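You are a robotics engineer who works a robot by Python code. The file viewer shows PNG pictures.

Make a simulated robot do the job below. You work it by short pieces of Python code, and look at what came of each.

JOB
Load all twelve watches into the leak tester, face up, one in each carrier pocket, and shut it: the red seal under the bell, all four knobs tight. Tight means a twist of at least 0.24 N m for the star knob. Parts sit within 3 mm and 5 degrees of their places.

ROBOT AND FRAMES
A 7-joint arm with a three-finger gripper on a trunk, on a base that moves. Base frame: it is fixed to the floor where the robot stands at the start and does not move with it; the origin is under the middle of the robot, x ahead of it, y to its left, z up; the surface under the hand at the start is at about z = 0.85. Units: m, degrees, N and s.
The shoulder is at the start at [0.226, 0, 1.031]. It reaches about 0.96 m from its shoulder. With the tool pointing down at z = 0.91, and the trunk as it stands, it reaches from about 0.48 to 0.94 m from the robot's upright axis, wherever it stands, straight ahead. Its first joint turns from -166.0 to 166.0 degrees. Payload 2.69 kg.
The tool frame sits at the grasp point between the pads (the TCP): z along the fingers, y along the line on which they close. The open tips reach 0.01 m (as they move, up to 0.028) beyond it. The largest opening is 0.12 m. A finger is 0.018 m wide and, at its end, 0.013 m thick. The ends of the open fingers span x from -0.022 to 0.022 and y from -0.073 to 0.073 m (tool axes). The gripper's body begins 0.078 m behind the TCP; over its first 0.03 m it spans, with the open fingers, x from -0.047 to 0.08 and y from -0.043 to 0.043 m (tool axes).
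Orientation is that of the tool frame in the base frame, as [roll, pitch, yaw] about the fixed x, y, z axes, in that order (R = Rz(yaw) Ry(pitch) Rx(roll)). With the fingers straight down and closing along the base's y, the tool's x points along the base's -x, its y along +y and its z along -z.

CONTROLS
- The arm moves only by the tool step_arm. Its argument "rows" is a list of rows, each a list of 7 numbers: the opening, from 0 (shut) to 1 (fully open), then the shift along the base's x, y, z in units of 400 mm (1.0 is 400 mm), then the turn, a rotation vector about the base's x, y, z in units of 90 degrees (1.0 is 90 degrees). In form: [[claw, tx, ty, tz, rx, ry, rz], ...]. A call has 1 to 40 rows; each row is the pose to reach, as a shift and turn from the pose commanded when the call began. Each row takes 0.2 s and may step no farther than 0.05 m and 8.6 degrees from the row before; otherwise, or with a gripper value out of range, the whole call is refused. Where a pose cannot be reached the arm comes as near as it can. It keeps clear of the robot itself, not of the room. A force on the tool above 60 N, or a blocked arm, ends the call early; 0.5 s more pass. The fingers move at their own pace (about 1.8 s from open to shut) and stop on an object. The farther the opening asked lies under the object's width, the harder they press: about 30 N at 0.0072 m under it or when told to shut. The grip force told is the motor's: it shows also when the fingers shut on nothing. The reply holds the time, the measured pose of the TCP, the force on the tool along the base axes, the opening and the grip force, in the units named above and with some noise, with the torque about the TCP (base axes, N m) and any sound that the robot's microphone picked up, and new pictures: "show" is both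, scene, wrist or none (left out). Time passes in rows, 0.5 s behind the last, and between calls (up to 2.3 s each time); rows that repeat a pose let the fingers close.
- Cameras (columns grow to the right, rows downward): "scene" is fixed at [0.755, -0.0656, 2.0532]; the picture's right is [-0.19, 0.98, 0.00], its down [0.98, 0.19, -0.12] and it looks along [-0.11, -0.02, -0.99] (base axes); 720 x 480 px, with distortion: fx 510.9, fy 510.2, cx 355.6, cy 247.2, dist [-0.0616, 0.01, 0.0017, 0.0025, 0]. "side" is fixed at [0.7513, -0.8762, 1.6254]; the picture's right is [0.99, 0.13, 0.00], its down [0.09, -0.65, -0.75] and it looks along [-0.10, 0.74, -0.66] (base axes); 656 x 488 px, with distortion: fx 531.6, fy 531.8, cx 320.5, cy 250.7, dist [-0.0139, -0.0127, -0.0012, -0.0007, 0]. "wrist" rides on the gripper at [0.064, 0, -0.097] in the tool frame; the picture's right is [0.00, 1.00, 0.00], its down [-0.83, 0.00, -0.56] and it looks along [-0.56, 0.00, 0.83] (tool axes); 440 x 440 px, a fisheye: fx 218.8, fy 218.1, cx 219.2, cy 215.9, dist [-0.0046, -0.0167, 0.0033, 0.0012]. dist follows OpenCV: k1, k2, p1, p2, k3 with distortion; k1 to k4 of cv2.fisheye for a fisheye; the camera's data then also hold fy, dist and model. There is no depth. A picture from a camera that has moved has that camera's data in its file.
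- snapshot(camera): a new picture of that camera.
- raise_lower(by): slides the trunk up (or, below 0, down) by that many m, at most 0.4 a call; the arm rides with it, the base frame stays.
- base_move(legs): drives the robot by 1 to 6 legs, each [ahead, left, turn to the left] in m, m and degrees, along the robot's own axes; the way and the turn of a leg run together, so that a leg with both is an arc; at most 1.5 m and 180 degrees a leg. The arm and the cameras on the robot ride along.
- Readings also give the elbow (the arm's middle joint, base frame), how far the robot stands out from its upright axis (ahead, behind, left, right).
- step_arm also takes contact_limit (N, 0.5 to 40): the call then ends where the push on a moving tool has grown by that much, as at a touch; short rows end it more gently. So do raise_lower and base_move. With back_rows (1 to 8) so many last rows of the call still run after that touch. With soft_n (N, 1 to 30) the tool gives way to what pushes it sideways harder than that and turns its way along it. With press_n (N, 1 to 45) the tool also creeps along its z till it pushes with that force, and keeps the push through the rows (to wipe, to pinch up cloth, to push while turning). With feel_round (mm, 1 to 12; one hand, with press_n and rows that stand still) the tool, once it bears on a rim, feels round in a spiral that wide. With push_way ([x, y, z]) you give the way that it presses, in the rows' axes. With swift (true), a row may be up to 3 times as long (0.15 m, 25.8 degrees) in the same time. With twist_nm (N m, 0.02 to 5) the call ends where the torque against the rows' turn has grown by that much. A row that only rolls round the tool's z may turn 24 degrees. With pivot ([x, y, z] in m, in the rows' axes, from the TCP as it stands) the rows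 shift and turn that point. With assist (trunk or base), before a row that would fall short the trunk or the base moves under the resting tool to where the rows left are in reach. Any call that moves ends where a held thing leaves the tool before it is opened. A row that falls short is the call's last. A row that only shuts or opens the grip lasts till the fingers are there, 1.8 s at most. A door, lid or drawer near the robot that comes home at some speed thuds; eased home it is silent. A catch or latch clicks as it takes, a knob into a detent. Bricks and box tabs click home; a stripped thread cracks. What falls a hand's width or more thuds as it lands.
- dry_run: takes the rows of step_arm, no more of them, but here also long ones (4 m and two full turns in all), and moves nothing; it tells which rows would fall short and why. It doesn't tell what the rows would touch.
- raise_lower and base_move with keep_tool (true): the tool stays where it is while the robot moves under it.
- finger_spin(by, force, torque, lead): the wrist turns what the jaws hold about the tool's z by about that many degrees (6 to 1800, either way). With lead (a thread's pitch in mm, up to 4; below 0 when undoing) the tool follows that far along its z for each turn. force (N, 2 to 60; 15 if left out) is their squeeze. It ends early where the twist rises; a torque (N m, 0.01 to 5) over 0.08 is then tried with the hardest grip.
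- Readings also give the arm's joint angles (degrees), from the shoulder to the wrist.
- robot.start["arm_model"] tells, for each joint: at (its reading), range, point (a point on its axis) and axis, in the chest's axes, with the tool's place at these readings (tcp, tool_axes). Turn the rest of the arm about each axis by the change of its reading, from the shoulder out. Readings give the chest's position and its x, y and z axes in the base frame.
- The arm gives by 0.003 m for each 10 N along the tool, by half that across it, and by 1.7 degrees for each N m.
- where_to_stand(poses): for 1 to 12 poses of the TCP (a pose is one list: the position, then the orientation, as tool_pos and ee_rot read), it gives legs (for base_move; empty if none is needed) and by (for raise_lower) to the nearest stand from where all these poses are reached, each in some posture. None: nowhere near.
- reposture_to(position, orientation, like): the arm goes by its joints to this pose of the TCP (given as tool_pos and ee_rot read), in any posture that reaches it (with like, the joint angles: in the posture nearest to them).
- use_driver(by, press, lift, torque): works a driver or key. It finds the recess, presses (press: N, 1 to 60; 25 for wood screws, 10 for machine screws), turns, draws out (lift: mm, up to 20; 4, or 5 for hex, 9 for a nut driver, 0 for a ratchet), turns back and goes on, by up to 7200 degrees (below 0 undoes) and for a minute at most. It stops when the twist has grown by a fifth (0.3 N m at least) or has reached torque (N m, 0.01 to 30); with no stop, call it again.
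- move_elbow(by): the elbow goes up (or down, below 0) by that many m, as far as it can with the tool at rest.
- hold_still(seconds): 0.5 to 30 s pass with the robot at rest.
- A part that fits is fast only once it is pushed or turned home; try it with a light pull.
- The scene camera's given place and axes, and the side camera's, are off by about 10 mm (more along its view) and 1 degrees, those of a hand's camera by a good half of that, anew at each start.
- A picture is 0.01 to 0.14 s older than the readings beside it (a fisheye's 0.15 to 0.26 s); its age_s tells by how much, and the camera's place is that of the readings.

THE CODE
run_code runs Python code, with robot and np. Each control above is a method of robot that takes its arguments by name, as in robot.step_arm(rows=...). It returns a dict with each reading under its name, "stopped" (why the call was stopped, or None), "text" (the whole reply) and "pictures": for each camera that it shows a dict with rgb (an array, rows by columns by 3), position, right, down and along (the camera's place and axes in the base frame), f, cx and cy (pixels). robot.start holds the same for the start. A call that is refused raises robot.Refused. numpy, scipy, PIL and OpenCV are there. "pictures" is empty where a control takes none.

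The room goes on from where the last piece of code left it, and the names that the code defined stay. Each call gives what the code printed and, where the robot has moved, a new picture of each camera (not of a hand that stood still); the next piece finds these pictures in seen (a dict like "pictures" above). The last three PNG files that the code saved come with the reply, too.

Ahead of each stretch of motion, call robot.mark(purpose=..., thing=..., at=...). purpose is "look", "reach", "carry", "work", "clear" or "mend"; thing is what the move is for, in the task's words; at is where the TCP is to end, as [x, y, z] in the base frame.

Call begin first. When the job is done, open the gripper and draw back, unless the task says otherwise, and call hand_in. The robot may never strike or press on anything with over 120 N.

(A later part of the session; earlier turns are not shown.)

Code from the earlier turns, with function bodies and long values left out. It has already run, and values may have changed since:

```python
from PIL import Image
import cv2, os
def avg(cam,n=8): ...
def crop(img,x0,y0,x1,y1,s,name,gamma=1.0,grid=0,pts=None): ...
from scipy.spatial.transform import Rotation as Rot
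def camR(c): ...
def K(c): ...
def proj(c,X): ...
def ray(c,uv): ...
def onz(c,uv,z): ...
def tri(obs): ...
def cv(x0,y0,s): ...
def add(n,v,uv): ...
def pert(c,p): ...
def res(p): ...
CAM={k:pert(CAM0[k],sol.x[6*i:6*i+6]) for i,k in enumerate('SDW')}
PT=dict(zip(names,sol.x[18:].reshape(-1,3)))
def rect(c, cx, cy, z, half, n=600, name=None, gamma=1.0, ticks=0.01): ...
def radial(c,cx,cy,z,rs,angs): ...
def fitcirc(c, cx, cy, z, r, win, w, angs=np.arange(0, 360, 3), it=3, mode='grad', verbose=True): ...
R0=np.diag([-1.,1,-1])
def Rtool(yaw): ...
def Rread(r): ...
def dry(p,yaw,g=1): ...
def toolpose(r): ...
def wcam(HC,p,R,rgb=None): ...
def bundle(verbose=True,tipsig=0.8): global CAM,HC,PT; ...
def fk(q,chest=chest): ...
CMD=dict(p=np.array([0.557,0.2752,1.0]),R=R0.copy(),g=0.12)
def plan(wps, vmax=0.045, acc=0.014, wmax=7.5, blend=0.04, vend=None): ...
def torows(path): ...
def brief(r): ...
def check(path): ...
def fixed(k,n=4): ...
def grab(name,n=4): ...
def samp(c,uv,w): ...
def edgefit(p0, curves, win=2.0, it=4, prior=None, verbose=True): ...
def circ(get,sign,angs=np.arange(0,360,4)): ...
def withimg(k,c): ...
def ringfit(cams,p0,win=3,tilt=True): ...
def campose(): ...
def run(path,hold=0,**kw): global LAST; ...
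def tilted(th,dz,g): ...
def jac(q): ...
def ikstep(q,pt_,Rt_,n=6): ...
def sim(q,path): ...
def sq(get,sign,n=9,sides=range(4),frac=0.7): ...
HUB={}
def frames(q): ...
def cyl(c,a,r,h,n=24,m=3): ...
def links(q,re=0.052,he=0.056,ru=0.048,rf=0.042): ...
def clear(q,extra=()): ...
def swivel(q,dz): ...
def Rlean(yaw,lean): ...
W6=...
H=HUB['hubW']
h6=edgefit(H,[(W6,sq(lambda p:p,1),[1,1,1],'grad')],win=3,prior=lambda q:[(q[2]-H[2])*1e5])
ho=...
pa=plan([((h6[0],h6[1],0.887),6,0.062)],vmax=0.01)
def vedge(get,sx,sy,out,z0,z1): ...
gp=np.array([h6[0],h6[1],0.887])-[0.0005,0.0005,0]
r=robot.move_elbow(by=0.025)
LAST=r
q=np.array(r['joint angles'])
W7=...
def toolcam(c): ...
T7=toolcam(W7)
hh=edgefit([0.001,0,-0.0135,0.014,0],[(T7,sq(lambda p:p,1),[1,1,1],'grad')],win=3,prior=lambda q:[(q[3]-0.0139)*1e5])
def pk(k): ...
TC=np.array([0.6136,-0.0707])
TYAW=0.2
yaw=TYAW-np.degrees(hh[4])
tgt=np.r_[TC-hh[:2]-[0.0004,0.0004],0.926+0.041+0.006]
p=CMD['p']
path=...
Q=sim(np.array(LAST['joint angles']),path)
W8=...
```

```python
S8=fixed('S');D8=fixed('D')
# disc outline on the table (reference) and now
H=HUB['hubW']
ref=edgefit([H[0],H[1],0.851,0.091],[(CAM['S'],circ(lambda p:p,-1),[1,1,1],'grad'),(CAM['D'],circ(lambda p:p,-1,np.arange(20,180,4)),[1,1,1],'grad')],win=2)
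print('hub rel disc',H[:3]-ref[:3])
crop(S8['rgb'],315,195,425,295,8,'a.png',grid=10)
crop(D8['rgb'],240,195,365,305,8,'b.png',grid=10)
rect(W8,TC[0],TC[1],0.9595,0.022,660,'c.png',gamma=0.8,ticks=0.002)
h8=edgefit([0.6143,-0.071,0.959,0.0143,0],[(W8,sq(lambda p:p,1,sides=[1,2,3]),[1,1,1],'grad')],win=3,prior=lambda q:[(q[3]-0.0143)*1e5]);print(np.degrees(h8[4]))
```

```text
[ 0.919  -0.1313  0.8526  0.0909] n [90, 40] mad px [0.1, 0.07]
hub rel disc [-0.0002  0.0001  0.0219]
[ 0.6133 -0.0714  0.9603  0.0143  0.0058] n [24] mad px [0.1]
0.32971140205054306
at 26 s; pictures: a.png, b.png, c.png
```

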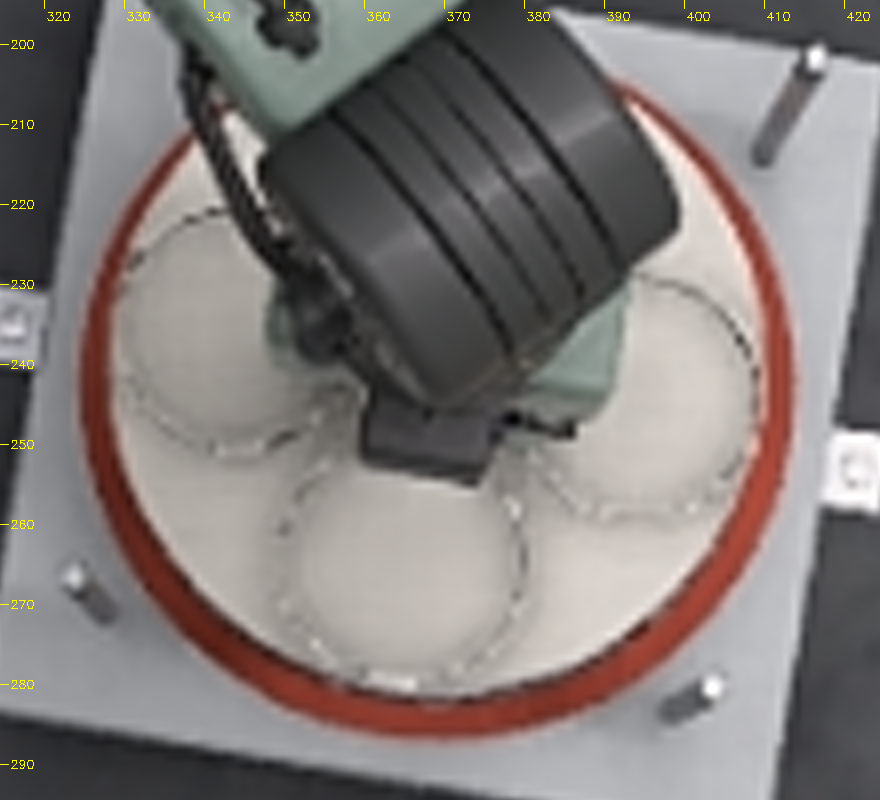

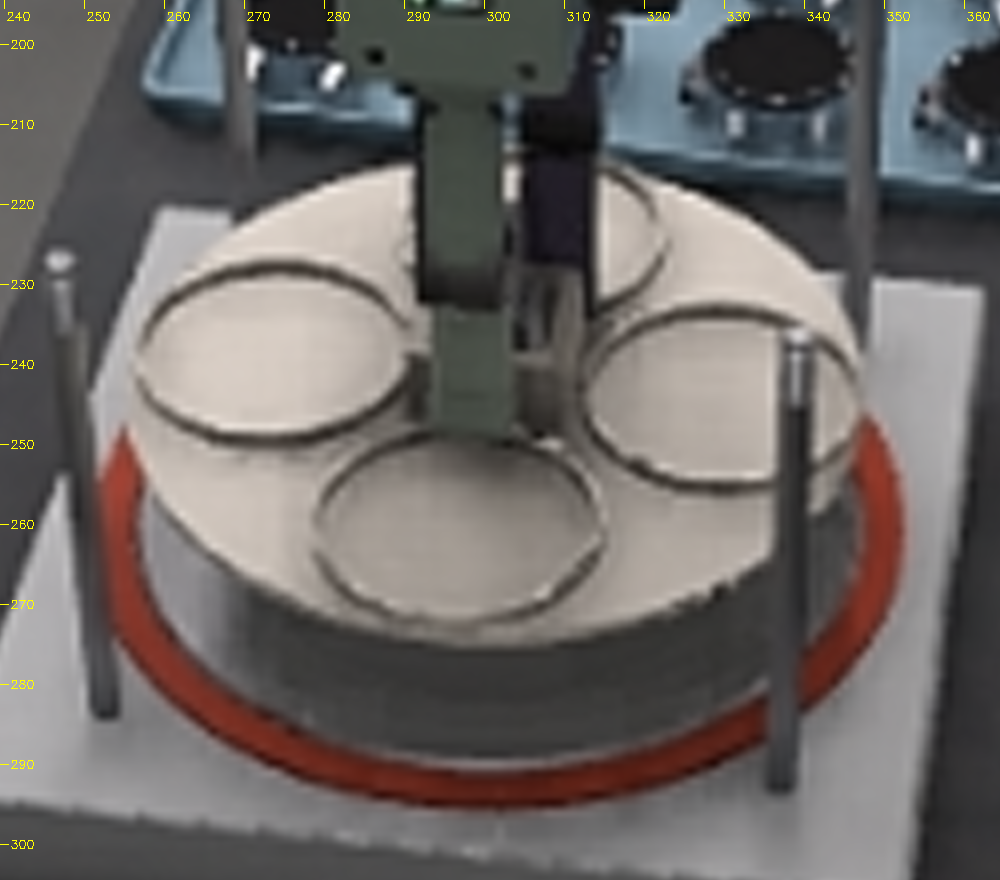

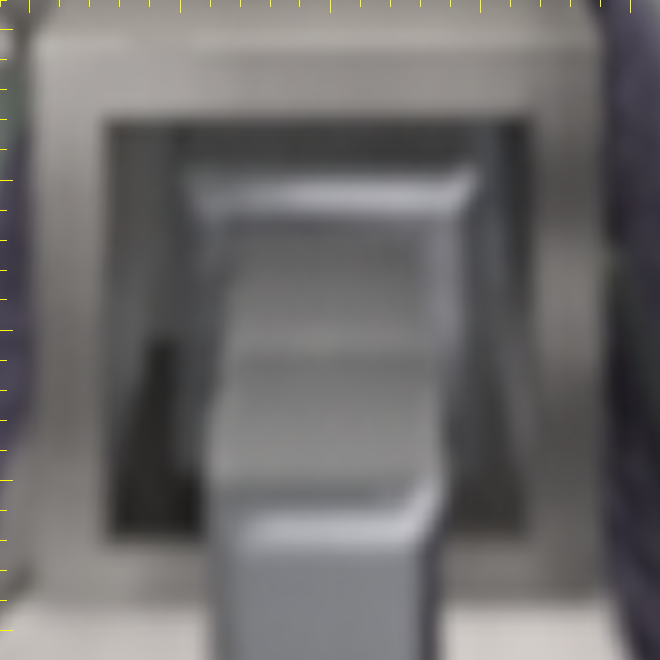

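```python
now=edgefit([0.6135,-0.0714,0.938,0.0909],[(S8,circ(lambda p:p,-1,np.arange(-130,110,4)),[0,1,1],'grad'),(D8,circ(lambda p:p,-1,np.r_[30:62:3,115:160:3]),[1,1,1],'grad')],win=2,prior=lambda q:[(q[3]-0.0909)*1e5])
p=CMD['p']+[0.0001,0.0007,0];R=Rot.from_euler('z',-0.1,degrees=True).as_matrix()@CMD['R'];g=CMD['g']
zs=np.r_[p[2]-0.002,p[2]-0.005,np.arange(p[2]-0.009,0.9285,-0.004)]
robot.mark(purpose='carry',thing='white carrier',at=[p[0],p[1],0.931])
r=run([(np.r_[p[:2],z],R,g) for z in zs]+[(np.r_[p[:2],0.927],R,g)],contact_limit=7)
W9=grab('W9')
crop(W9['rgb'],150,130,290,310,6,'b.png',grid=10)
```

```text
[ 0.6139 -0.0715  0.9352  0.0909] n [59, 22] mad px [0.13, 0.1]
t=28.9 pos [0.6104, -0.0714, 0.9333] rot [179.9, 0.0, -179.9] F [-1.7, 0.8, -0.2] T [-0.09, -0.14, 0.03] gap 0.0381 gf 29.0 elbow [0.3504, -0.3178, 1.1488] q [74.7, 108.1, -77.5, 121.0, 111.9, -91.0, 48.4] chest [0.127, 0.0008, 1.0304] STOP stopped in row 12: the force on the tool changed by as much as was asked; the commanded pose now lies on the row's line, as far along as the tool got
   | joints allow a turn about the tool's z of: [50.0, -220.0]
   | stopped in row 12: the force on the tool changed by as much as was asked; the commanded pose now lies on the row's line, as far along as the tool got
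   pose [ 0.6121 -0.07    0.9342] minus cmd mm [-0.7  0.3  0. ] deg [-0.08  0.08 -0.05] rows 12
W9 pose [ 0.6121 -0.07    0.9342] minus read mm [1.67 1.41 0.91] minus cmd mm [-0.68  0.27  0.01] rot-cmd [-0.08  0.08 -0.05]
at 29 s; pictures: scene, wrist, side, b.png
```

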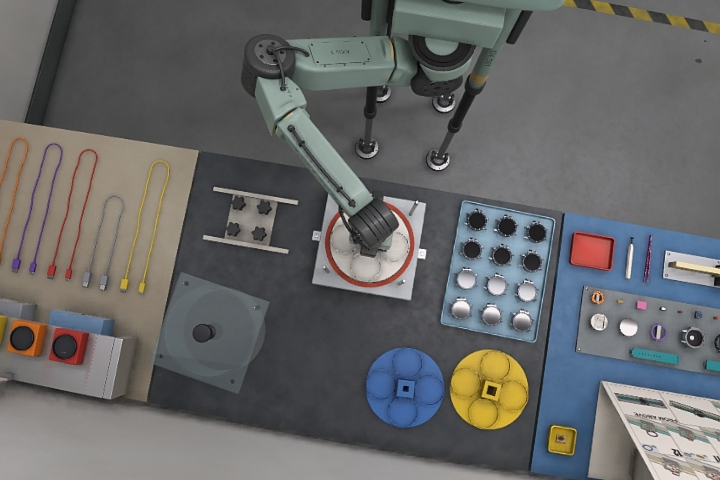

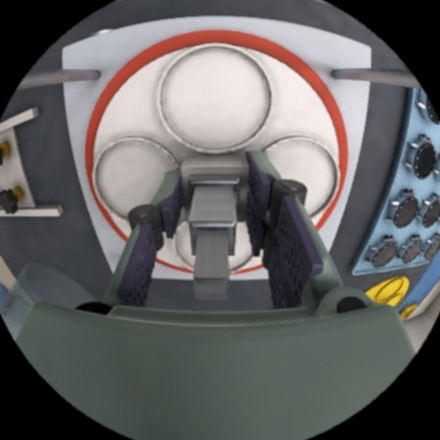

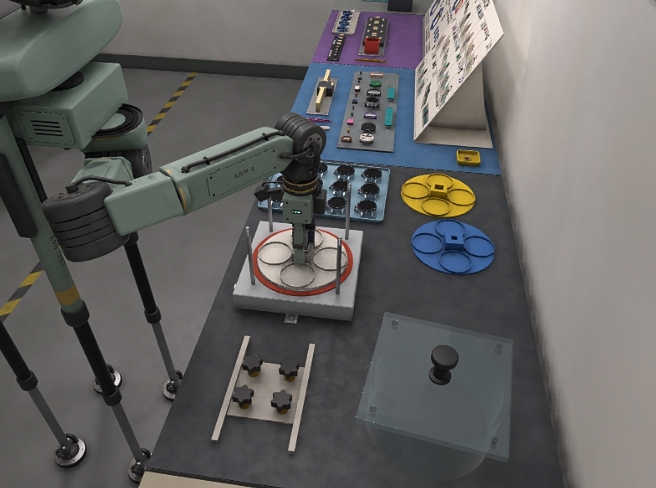

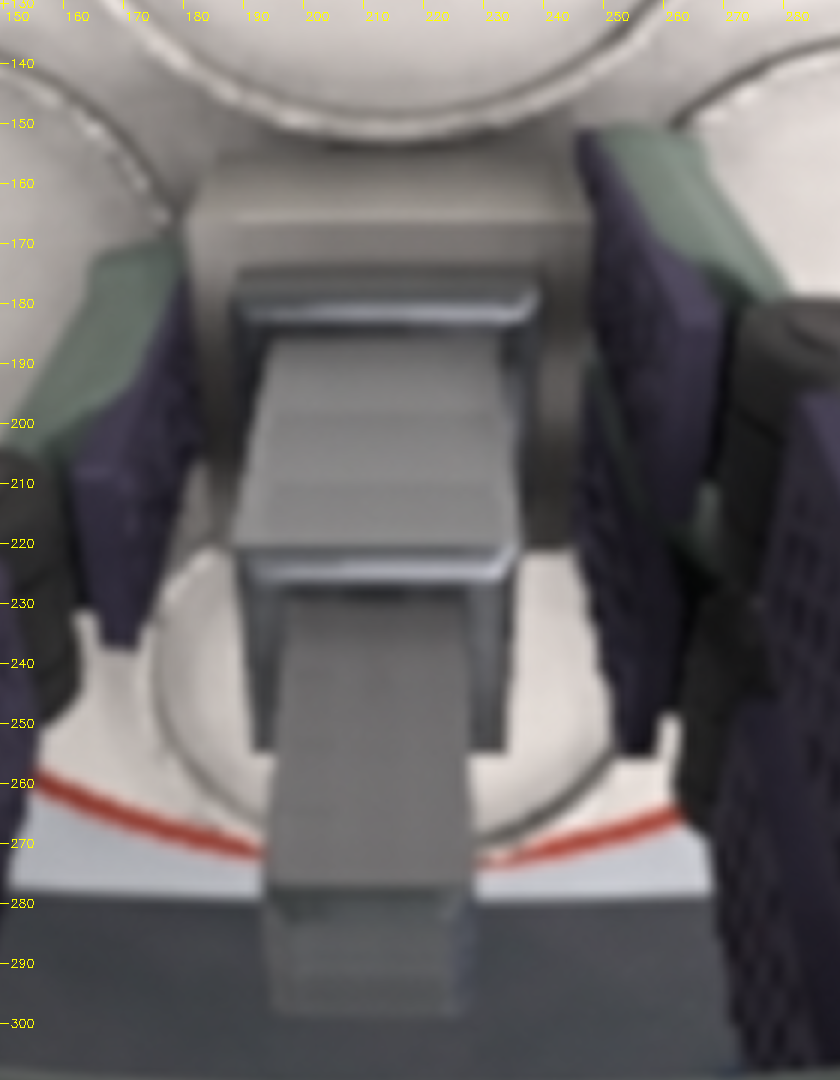

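```python
a=crop(W9['rgb'],350,80,440,285,5.5,None,gamma=0.7)
b=crop(W8['rgb'],340,55,440,260,5.5,None,gamma=0.7)
Image.fromarray(np.hstack([a,b])).save('a.png')
# side-on rectified views of one watch: vertical plane through the near lugs
def vplane(c,o,u,w,h,s=14000,gamma=0.7):
    A,B=np.meshgrid(np.arange(-w,w,1/s),np.arange(h,-h,-1/s))
    X=np.array(o)+A[...,None]*np.array(u)+B[...,None]*np.array([0,0,1.])
    uv=proj(c,X).astype(np.float32);im=cv2.remap(np.asarray(c['rgb'],np.float32),uv[...,0],uv[...,1],cv2.INTER_CUBIC)
    im=(255*(np.clip(im,0,255)/255)**gamma).astype(np.uint8).copy()
    for k in range(-int(h*1000),int(h*1000)+1,1):
        y=int((h-k/1000)*s);cv2.line(im,(0,y),(14 if k%5==0 else 6,y),(255,255,0),1)
    return im
ims=[np.hstack([rect(c,*PT[w][:2],0.8665,0.04,400,gamma=0.7,ticks=0.005) for w in ('w00','w10','w20')]) for c in (CAM['W'],W9,W8)]
Image.fromarray(np.vstack(ims)).save('b.png')
for w in sorted(n for n in PT if n[0]=='w'): print(w,PT[w])
print(W9['position'],W8['position'],CAM['W']['position'])
```

```text
w00 [0.5157 0.1708 0.867 ]
w01 [0.518  0.2424 0.867 ]
w02 [0.5199 0.3135 0.867 ]
w10 [0.5862 0.1687 0.867 ]
w11 [0.5879 0.2402 0.867 ]
w12 [0.5904 0.3116 0.867 ]
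w20 [0.6571 0.1664 0.8669]
w21 [0.6588 0.2383 0.8671]
w22 [0.6612 0.31   0.867 ]
w30 [0.7285 0.1645 0.8671]
w31 [0.7306 0.236  0.867 ]
w32 [0.7319 0.3082 0.867 ]
[ 0.5524 -0.0683  1.0352] [ 0.552  -0.0695  1.0734] [0.4979 0.2769 1.1022]
at 29 s; pictures: a.png, b.png
```

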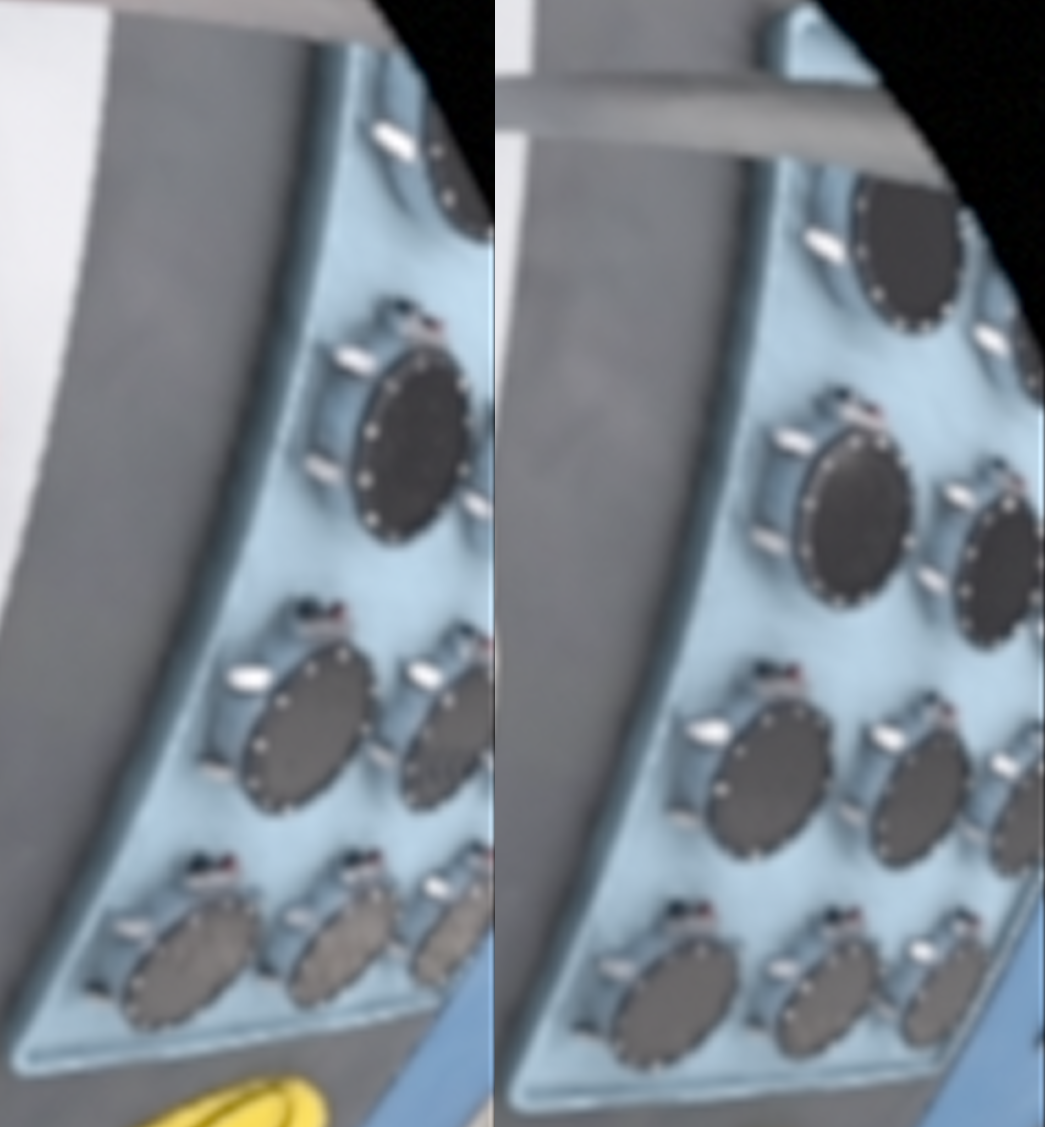

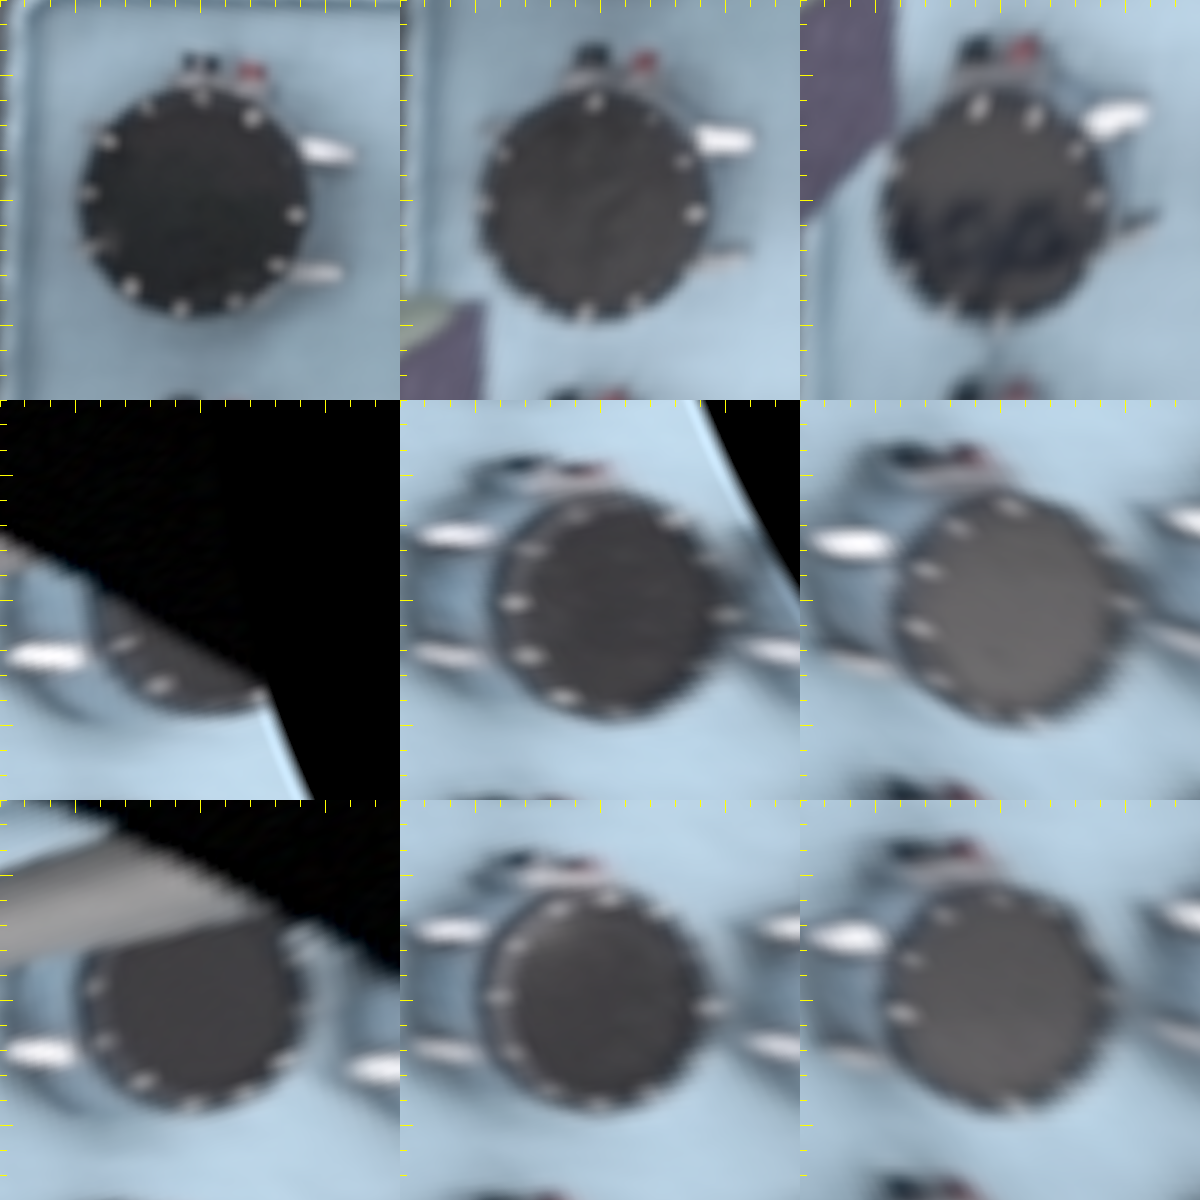

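```python
p=CMD['p'].copy();R=CMD['R']
robot.mark(purpose='clear',thing='white carrier',at=[p[0],p[1],1.07])
run([(p,R,0.054)])
w=PT['w00'];pre=np.r_[w[:2],0.915]
path=plan([(np.r_[p[:2],1.075],None,None,0.03),((0.535,0.12,1.075),-2,None,0.05),(np.r_[w[:2],1.0],-3,None,0.03),(pre,-3)],acc=0.012)
Q=sim(np.array(LAST['joint angles']),path);print(np.round([clear(k) for k in Q],3));print(np.array([a[0] for a in path]))
if check(path):
    robot.mark(purpose='reach',thing='watch',at=[w[0],w[1],0.892])
    run(path,hold=1)
    W10=grab('W10')
    crop(W10['rgb'],160,120,420,310,4.5,'b.png',grid=10,gamma=0.7)
```

```text
t=29.7 pos [0.6118, -0.0721, 0.9319] rot [179.9, 0.0, -179.9] F [-0.2, -0.4, 0.8] T [-0.02, -0.01, 0.03] gap 0.0538 gf 0.1 elbow [0.3512, -0.3178, 1.1482] q [74.5, 108.1, -77.6, 120.8, 111.9, -91.0, 48.3] chest [0.127, 0.0008, 1.0304]  
   | mean force: [-0.16, 0.16, 0.04]
   | joints allow a turn about the tool's z of: [50.0, -220.0]
   pose [ 0.6129 -0.0717  0.9332] minus cmd mm [ 0.1 -1.4 -1. ] deg [-0.09  0.19  0.06] rows 1
[0.105 0.12  0.144 0.177 0.206 0.212 0.218 0.204 0.187 0.174 0.166 0.156 0.136 0.122 0.116]
[[ 0.6128 -0.0703  0.9412]
 [ 0.6128 -0.0703  0.96  ]
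 [ 0.6128 -0.0703  0.9904]
 [ 0.6128 -0.0703  1.0326]
 [ 0.6077 -0.058   1.0716]
 [ 0.5913 -0.0178  1.075 ]
 [ 0.5747  0.0228  1.075 ]
 [ 0.5581  0.0635  1.075 ]
 [ 0.5417  0.1038  1.0708]
 [ 0.5283  0.1378  1.0474]
 [ 0.5192  0.1616  1.0118]
 [ 0.5157  0.1708  0.9712]
 [ 0.5157  0.1708  0.9408]
 [ 0.5157  0.1708  0.922 ]
 [ 0.5157  0.1708  0.915 ]]
15 every row is in reach
t=33.3 pos [0.5144, 0.1712, 0.9132] rot [-179.8, -0.1, 177.2] F [0.6, -0.1, -0.8] T [0.01, 0.0, 0.0] gap 0.0538 gf 0.1 elbow [0.5156, -0.1901, 1.1327] q [38.8, 104.9, -75.1, 132.1, 111.1, -90.7, 98.3] chest [0.1271, 0.0006, 1.0305]  
   | joints allow a turn about the tool's z of: [80.0, -270.0]
   pose [0.5155 0.1717 0.916 ] minus cmd mm [-0.2  0.9  1. ] deg [-0.17 -0.02 -0.01] rows 16
W10 pose [0.5155 0.1717 0.916 ] minus read mm [1.1  0.54 2.83] minus cmd mm [-0.16  0.9   1.03] rot-cmd [-0.17 -0.02 -0.01]
at 33 s; pictures: scene, wrist, side, b.png
```

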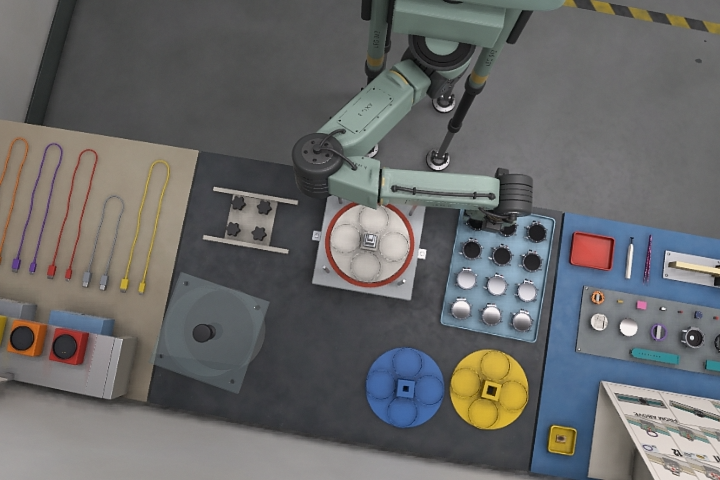

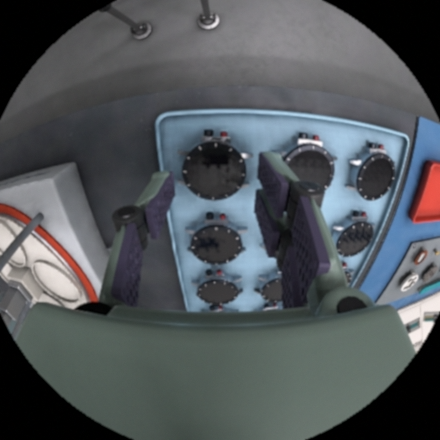

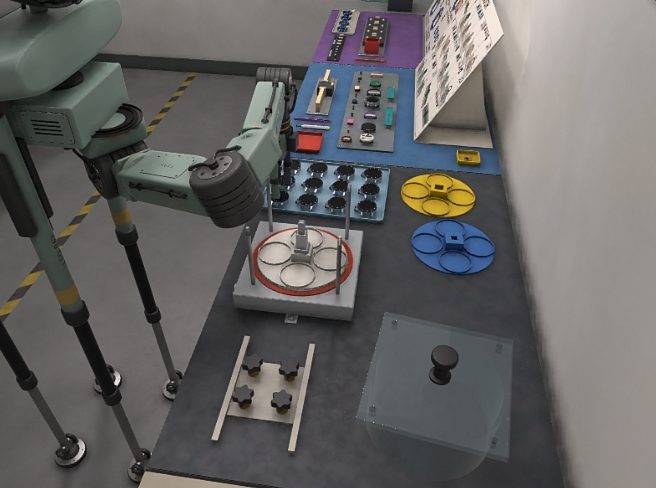

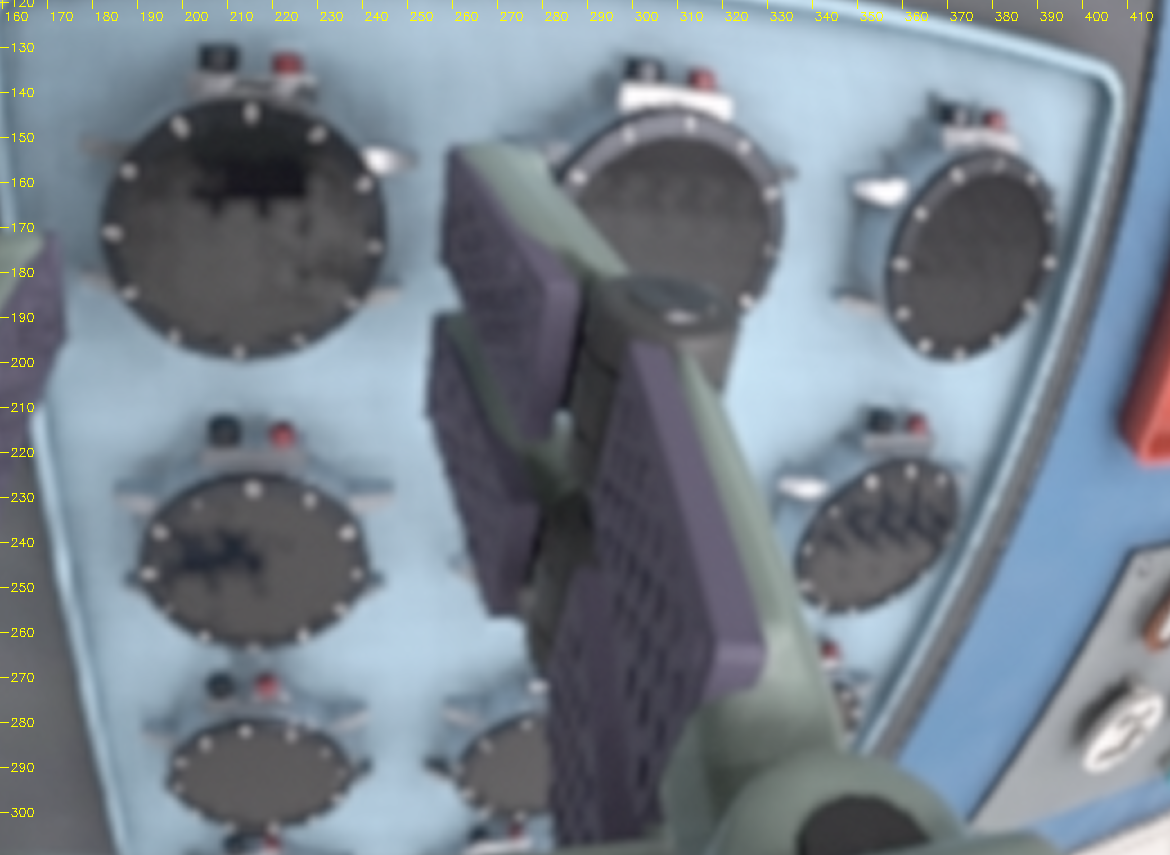

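```python
wb=[0,0.3,1]
WF={}
for n in sorted(k for k in PT if k[0]=='w'):
    cams=[CAM['W']]+([W10] if n in('w00','w10','w20','w02','w12') else [])
    print(n,end=' ');WF[n]=edgefit([*PT[n],0.0228],[(c,circ(lambda p:p,1,np.arange(0,360,6)),wb,'grad') for c in cams],win=2,prior=(lambda q:[0]) if len(cams)>1 else (lambda q:[(q[2]-0.867)*1e5]))
print('W10 alone');
for n in ('w00','w10','w20','w02','w12'): edgefit([*PT[n],0.0228],[(W10,circ(lambda p:p,1,np.arange(0,360,6)),wb,'grad')],win=2,prior=lambda q:[(q[2]-0.867)*1e5])
ims=[np.hstack([rect(c,*PT[w][:2],0.867,0.04,400,gamma=0.7,ticks=0.005) for w in ('w00','w10','w02')]) for c in (CAM['W'],W10)]
Image.fromarray(np.vstack(ims)).save('a.png')
crop(W10['rgb'],335,130,405,210,12,'b.png',grid=10,gamma=0.7)
print(W10['position'])
```

```text
w00 [0.5162 0.1703 0.8679 0.0234] n [57, 58] mad px [0.33, 0.14]
w01 [0.518  0.2421 0.867  0.0236] n [60] mad px [0.21]
w02 [0.5203 0.3144 0.868  0.0239] n [55, 54] mad px [0.52, 0.23]
w10 [0.5868 0.1681 0.8679 0.0234] n [58, 57] mad px [0.2, 0.25]
w11 [0.5889 0.2399 0.867  0.0236] n [60] mad px [0.21]
w12 [0.5905 0.3116 0.8689 0.0235] n [56, 59] mad px [0.2, 0.27]
w20 [0.6572 0.1659 0.8685 0.0233] n [59, 55] mad px [0.27, 0.34]
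w21 [0.6602 0.2379 0.867  0.0235] n [58] mad px [0.2]
w22 [0.6621 0.31   0.867  0.0237] n [58] mad px [0.17]
w30 [0.7293 0.1634 0.867  0.0233] n [56] mad px [0.2]
w31 [0.7315 0.2354 0.867  0.0236] n [59] mad px [0.2]
w32 [0.7335 0.3077 0.867  0.0236] n [57] mad px [0.19]
W10 alone
[0.5165 0.1702 0.867  0.0236] n [58] mad px [0.14]
[0.5881 0.1679 0.867  0.0239] n [56] mad px [0.14]
[0.66   0.1652 0.867  0.024 ] n [54] mad px [0.19]
[0.5206 0.3151 0.867  0.0238] n [54] mad px [0.17]
[0.5924 0.3131 0.867  0.0238] n [58] mad px [0.2]
[0.4558 0.1767 1.0169]
at 33 s; pictures: a.png, b.png
```

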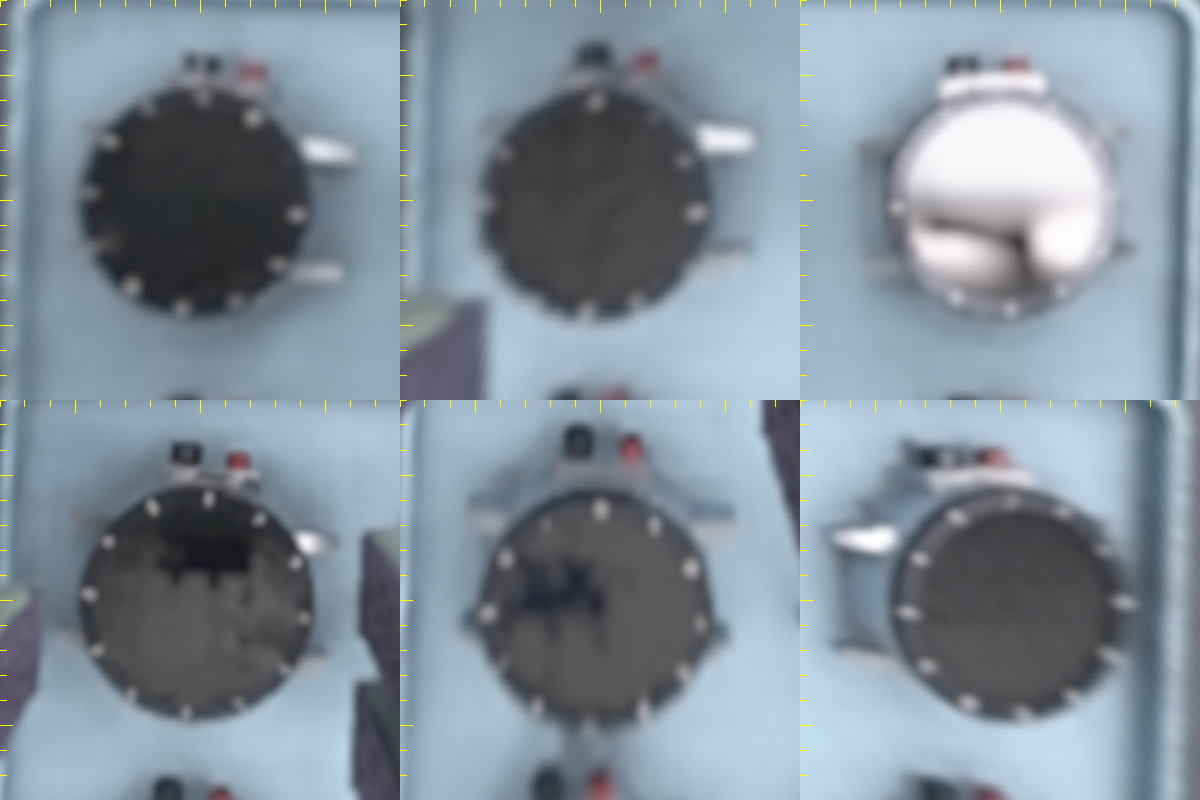

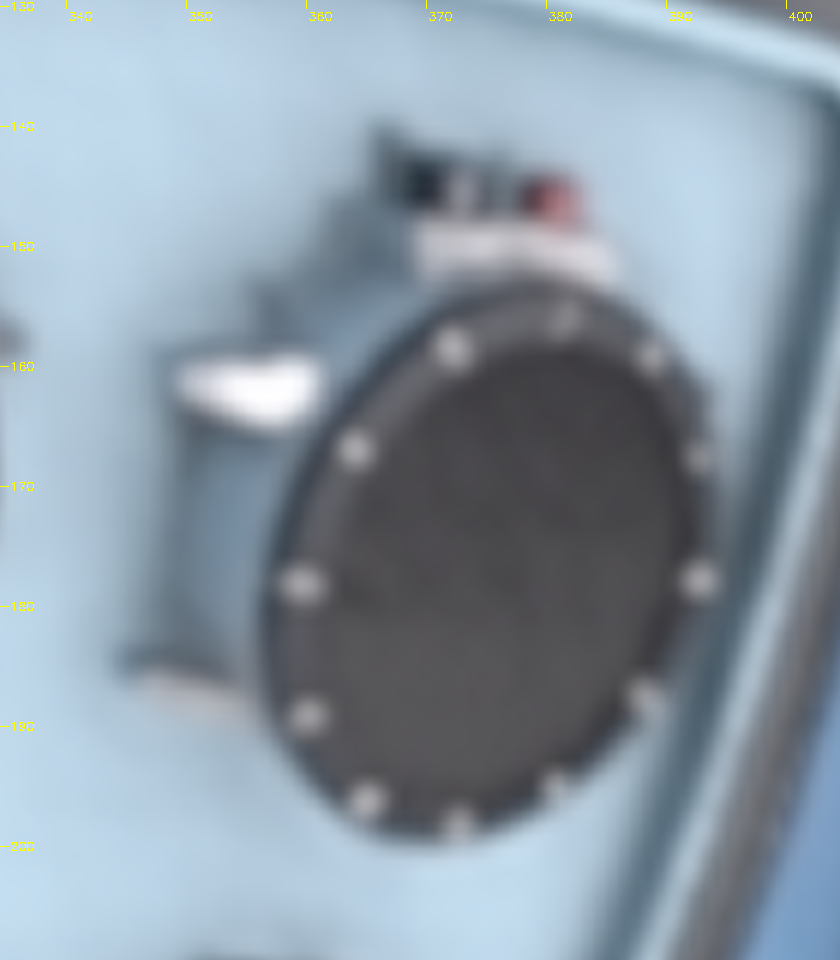

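```python
w=WF['w00'];gp=np.array([w[0],w[1]-0.0007,0.8918])
robot.mark(purpose='reach',thing='watch',at=list(gp))
path=plan([(gp,-6,0.054)],vmax=0.012,acc=0.007)
path+=[(gp,Rtool(-6),0.041)]
run(path,hold=1)
W11=grab('W11')
crop(W11['rgb'],130,115,300,260,7,'b.png',grid=10,gamma=0.7)
def inhand(c,p0=(0,0,-0.0245)):
    return edgefit([*p0,0.0233],[(toolcam(c),circ(lambda p:p,1,np.r_[-50:51:4,130:231:4]),wb,'grad')],win=3,prior=lambda q:[(q[3]-0.0233)*1e5])
ih=inhand(W11)
```

```text
t=35.3 pos [0.516, 0.1697, 0.8911] rot [179.9, 0.1, 173.9] F [0.0, -0.7, 2.4] T [0.02, -0.01, -0.03] gap 0.0465 gf 17.5 elbow [0.5175, -0.1909, 1.1233] q [39.1, 103.7, -78.3, 133.5, 107.9, -88.7, 101.7] chest [0.127, 0.0005, 1.0305]  
   | mean force: [-0.41, -0.47, 2.98]
   | joints allow a turn about the tool's z of: [70.0, -280.0]
   pose [0.5166 0.1689 0.8928] minus cmd mm [ 0.4 -0.7  1. ] deg [-0.09 -0.02 -0.02] rows 6
W11 pose [0.5166 0.1689 0.8928] minus read mm [ 0.58 -0.82  1.73] minus cmd mm [ 0.43 -0.69  1.03] rot-cmd [-0.09 -0.02 -0.02]
[-0.0004 -0.     -0.0241  0.0233] n [52] mad px [0.19]
at 35 s; pictures: scene, wrist, side, b.png
```

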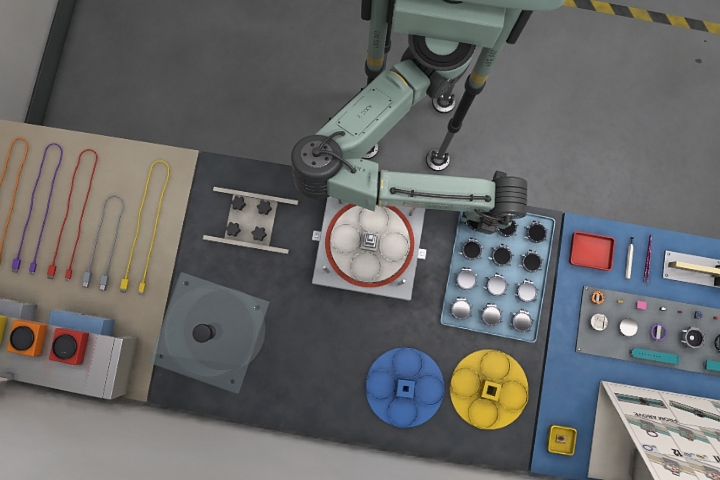

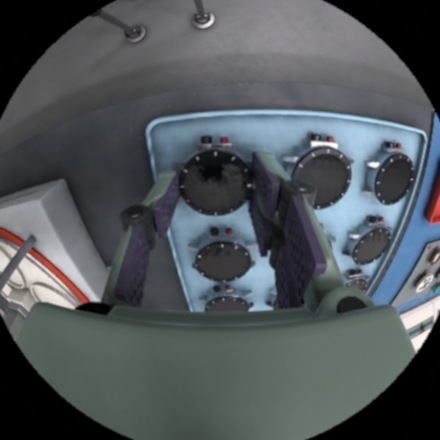

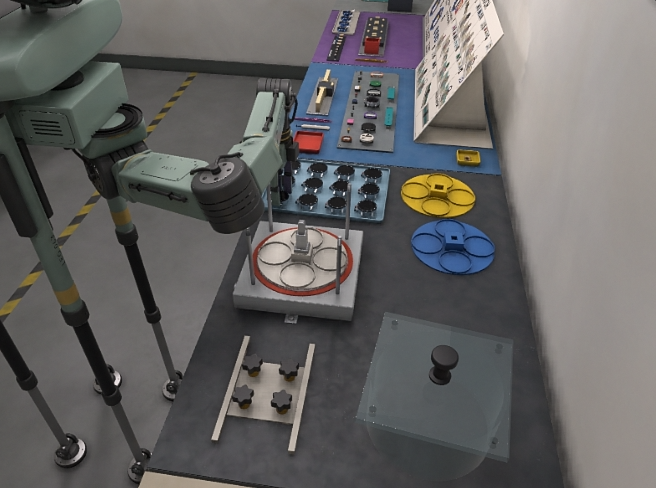

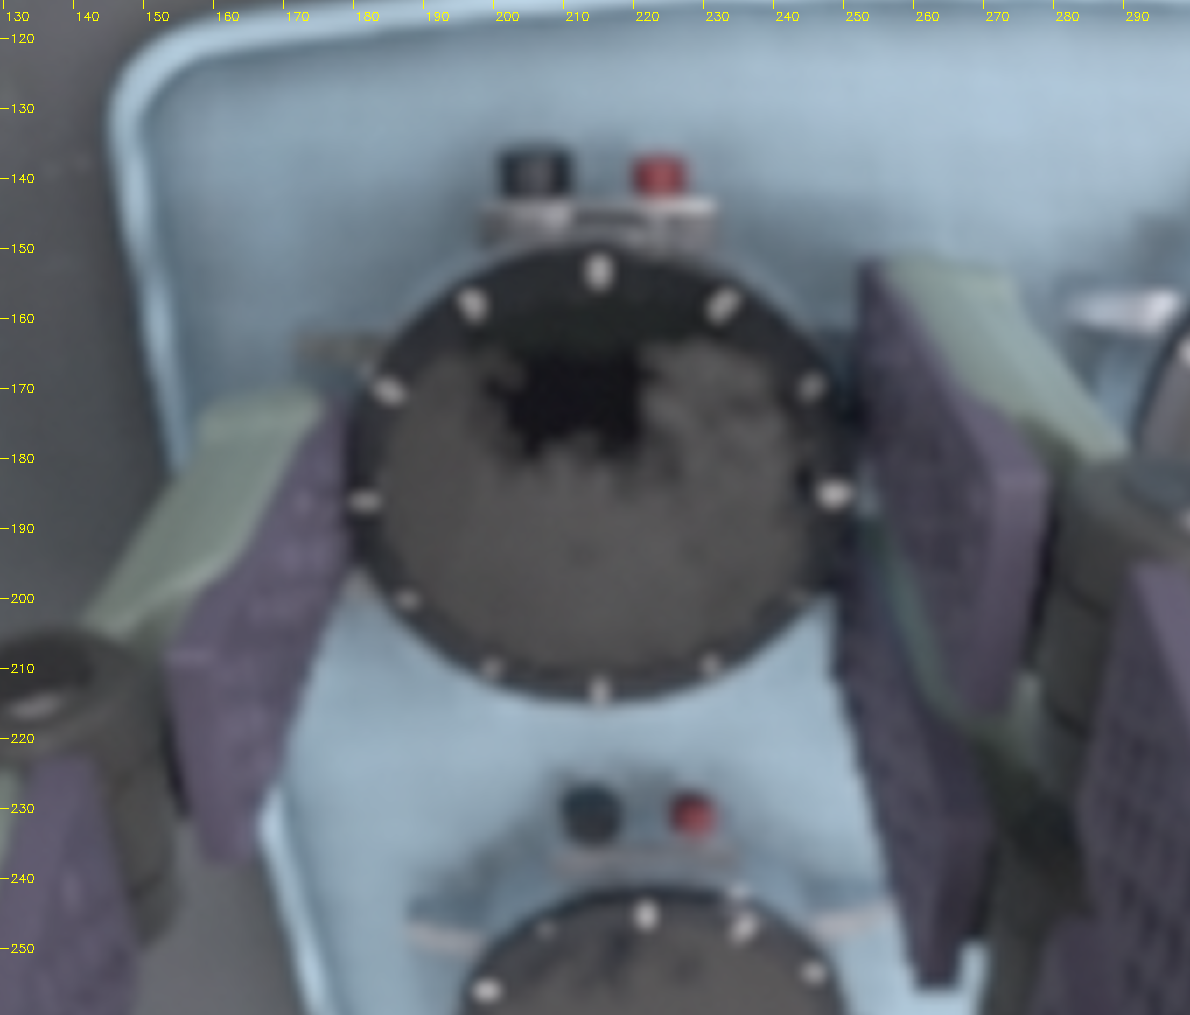

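```python
S9=fixed('S');D9=fixed('D')
pw=edgefit([TC[0],TC[1],0.900,0,0.056,0.0335],[(c,circ(pk(k),1,np.arange(0,360,8)),[-1,-1,-1],'peak') for c in (S9,D9) for k in range(4)],win=1.5);print(np.degrees(pw[3]))
pw2=edgefit([TC[0],TC[1],0.9005,0,0.056,0.0335],[(W9,circ(pk(k),1,np.arange(0,360,8)),[1,1,1],'peak') for k in (1,2,3)],win=2.5,prior=lambda q:[(q[4]-0.056)*1e5]);print(np.degrees(pw2[3]))
p=CMD['p'].copy()
robot.mark(purpose='carry',thing='watch',at=[TC[0]-0.056,TC[1],0.939])
run(plan([(p+[0,0,0.02],)],vmax=0.012,acc=0.006))
W12=grab('W12');ih=inhand(W12)
crop(W12['rgb'],130,115,300,260,7,'b.png',grid=10,gamma=0.7)
```

```text
[ 0.6138 -0.071   0.8986  0.0017  0.0557  0.0335] n [21, 34, 25, 17, 31, 32, 36, 42] mad px [0.2, 0.36, 0.16, 0.46, 0.16, 0.1, 0.11, 0.11]
0.09517322466554227
[ 0.6139 -0.0701  0.9038 -0.0015  0.056   0.0337] n [24, 42, 25] mad px [0.17, 0.25, 0.09]
-0.08316146114916503
t=36.4 pos [0.5173, 0.171, 0.9106] rot [180.0, 0.0, 173.9] F [0.5, 0.1, 0.3] T [0.01, -0.01, 0.0] gap 0.0465 gf 17.2 elbow [0.514, -0.1912, 1.1324] q [39.0, 104.7, -75.6, 132.3, 110.5, -90.4, 101.3] chest [0.1271, 0.0006, 1.0305]  
   | joints allow a turn about the tool's z of: [80.0, -280.0]
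   pose [0.5163 0.1703 0.9129] minus cmd mm [0.2 0.8 1.1] deg [-0.    0.02 -0.18] rows 4
W12 pose [0.5163 0.1703 0.9129] minus read mm [-0.99 -0.67  2.28] minus cmd mm [0.16 0.76 1.08] rot-cmd [-0.    0.02 -0.18]
[-0.0004  0.     -0.0241  0.0233] n [48] mad px [0.19]
at 36 s; pictures: scene, wrist, side, b.png
```

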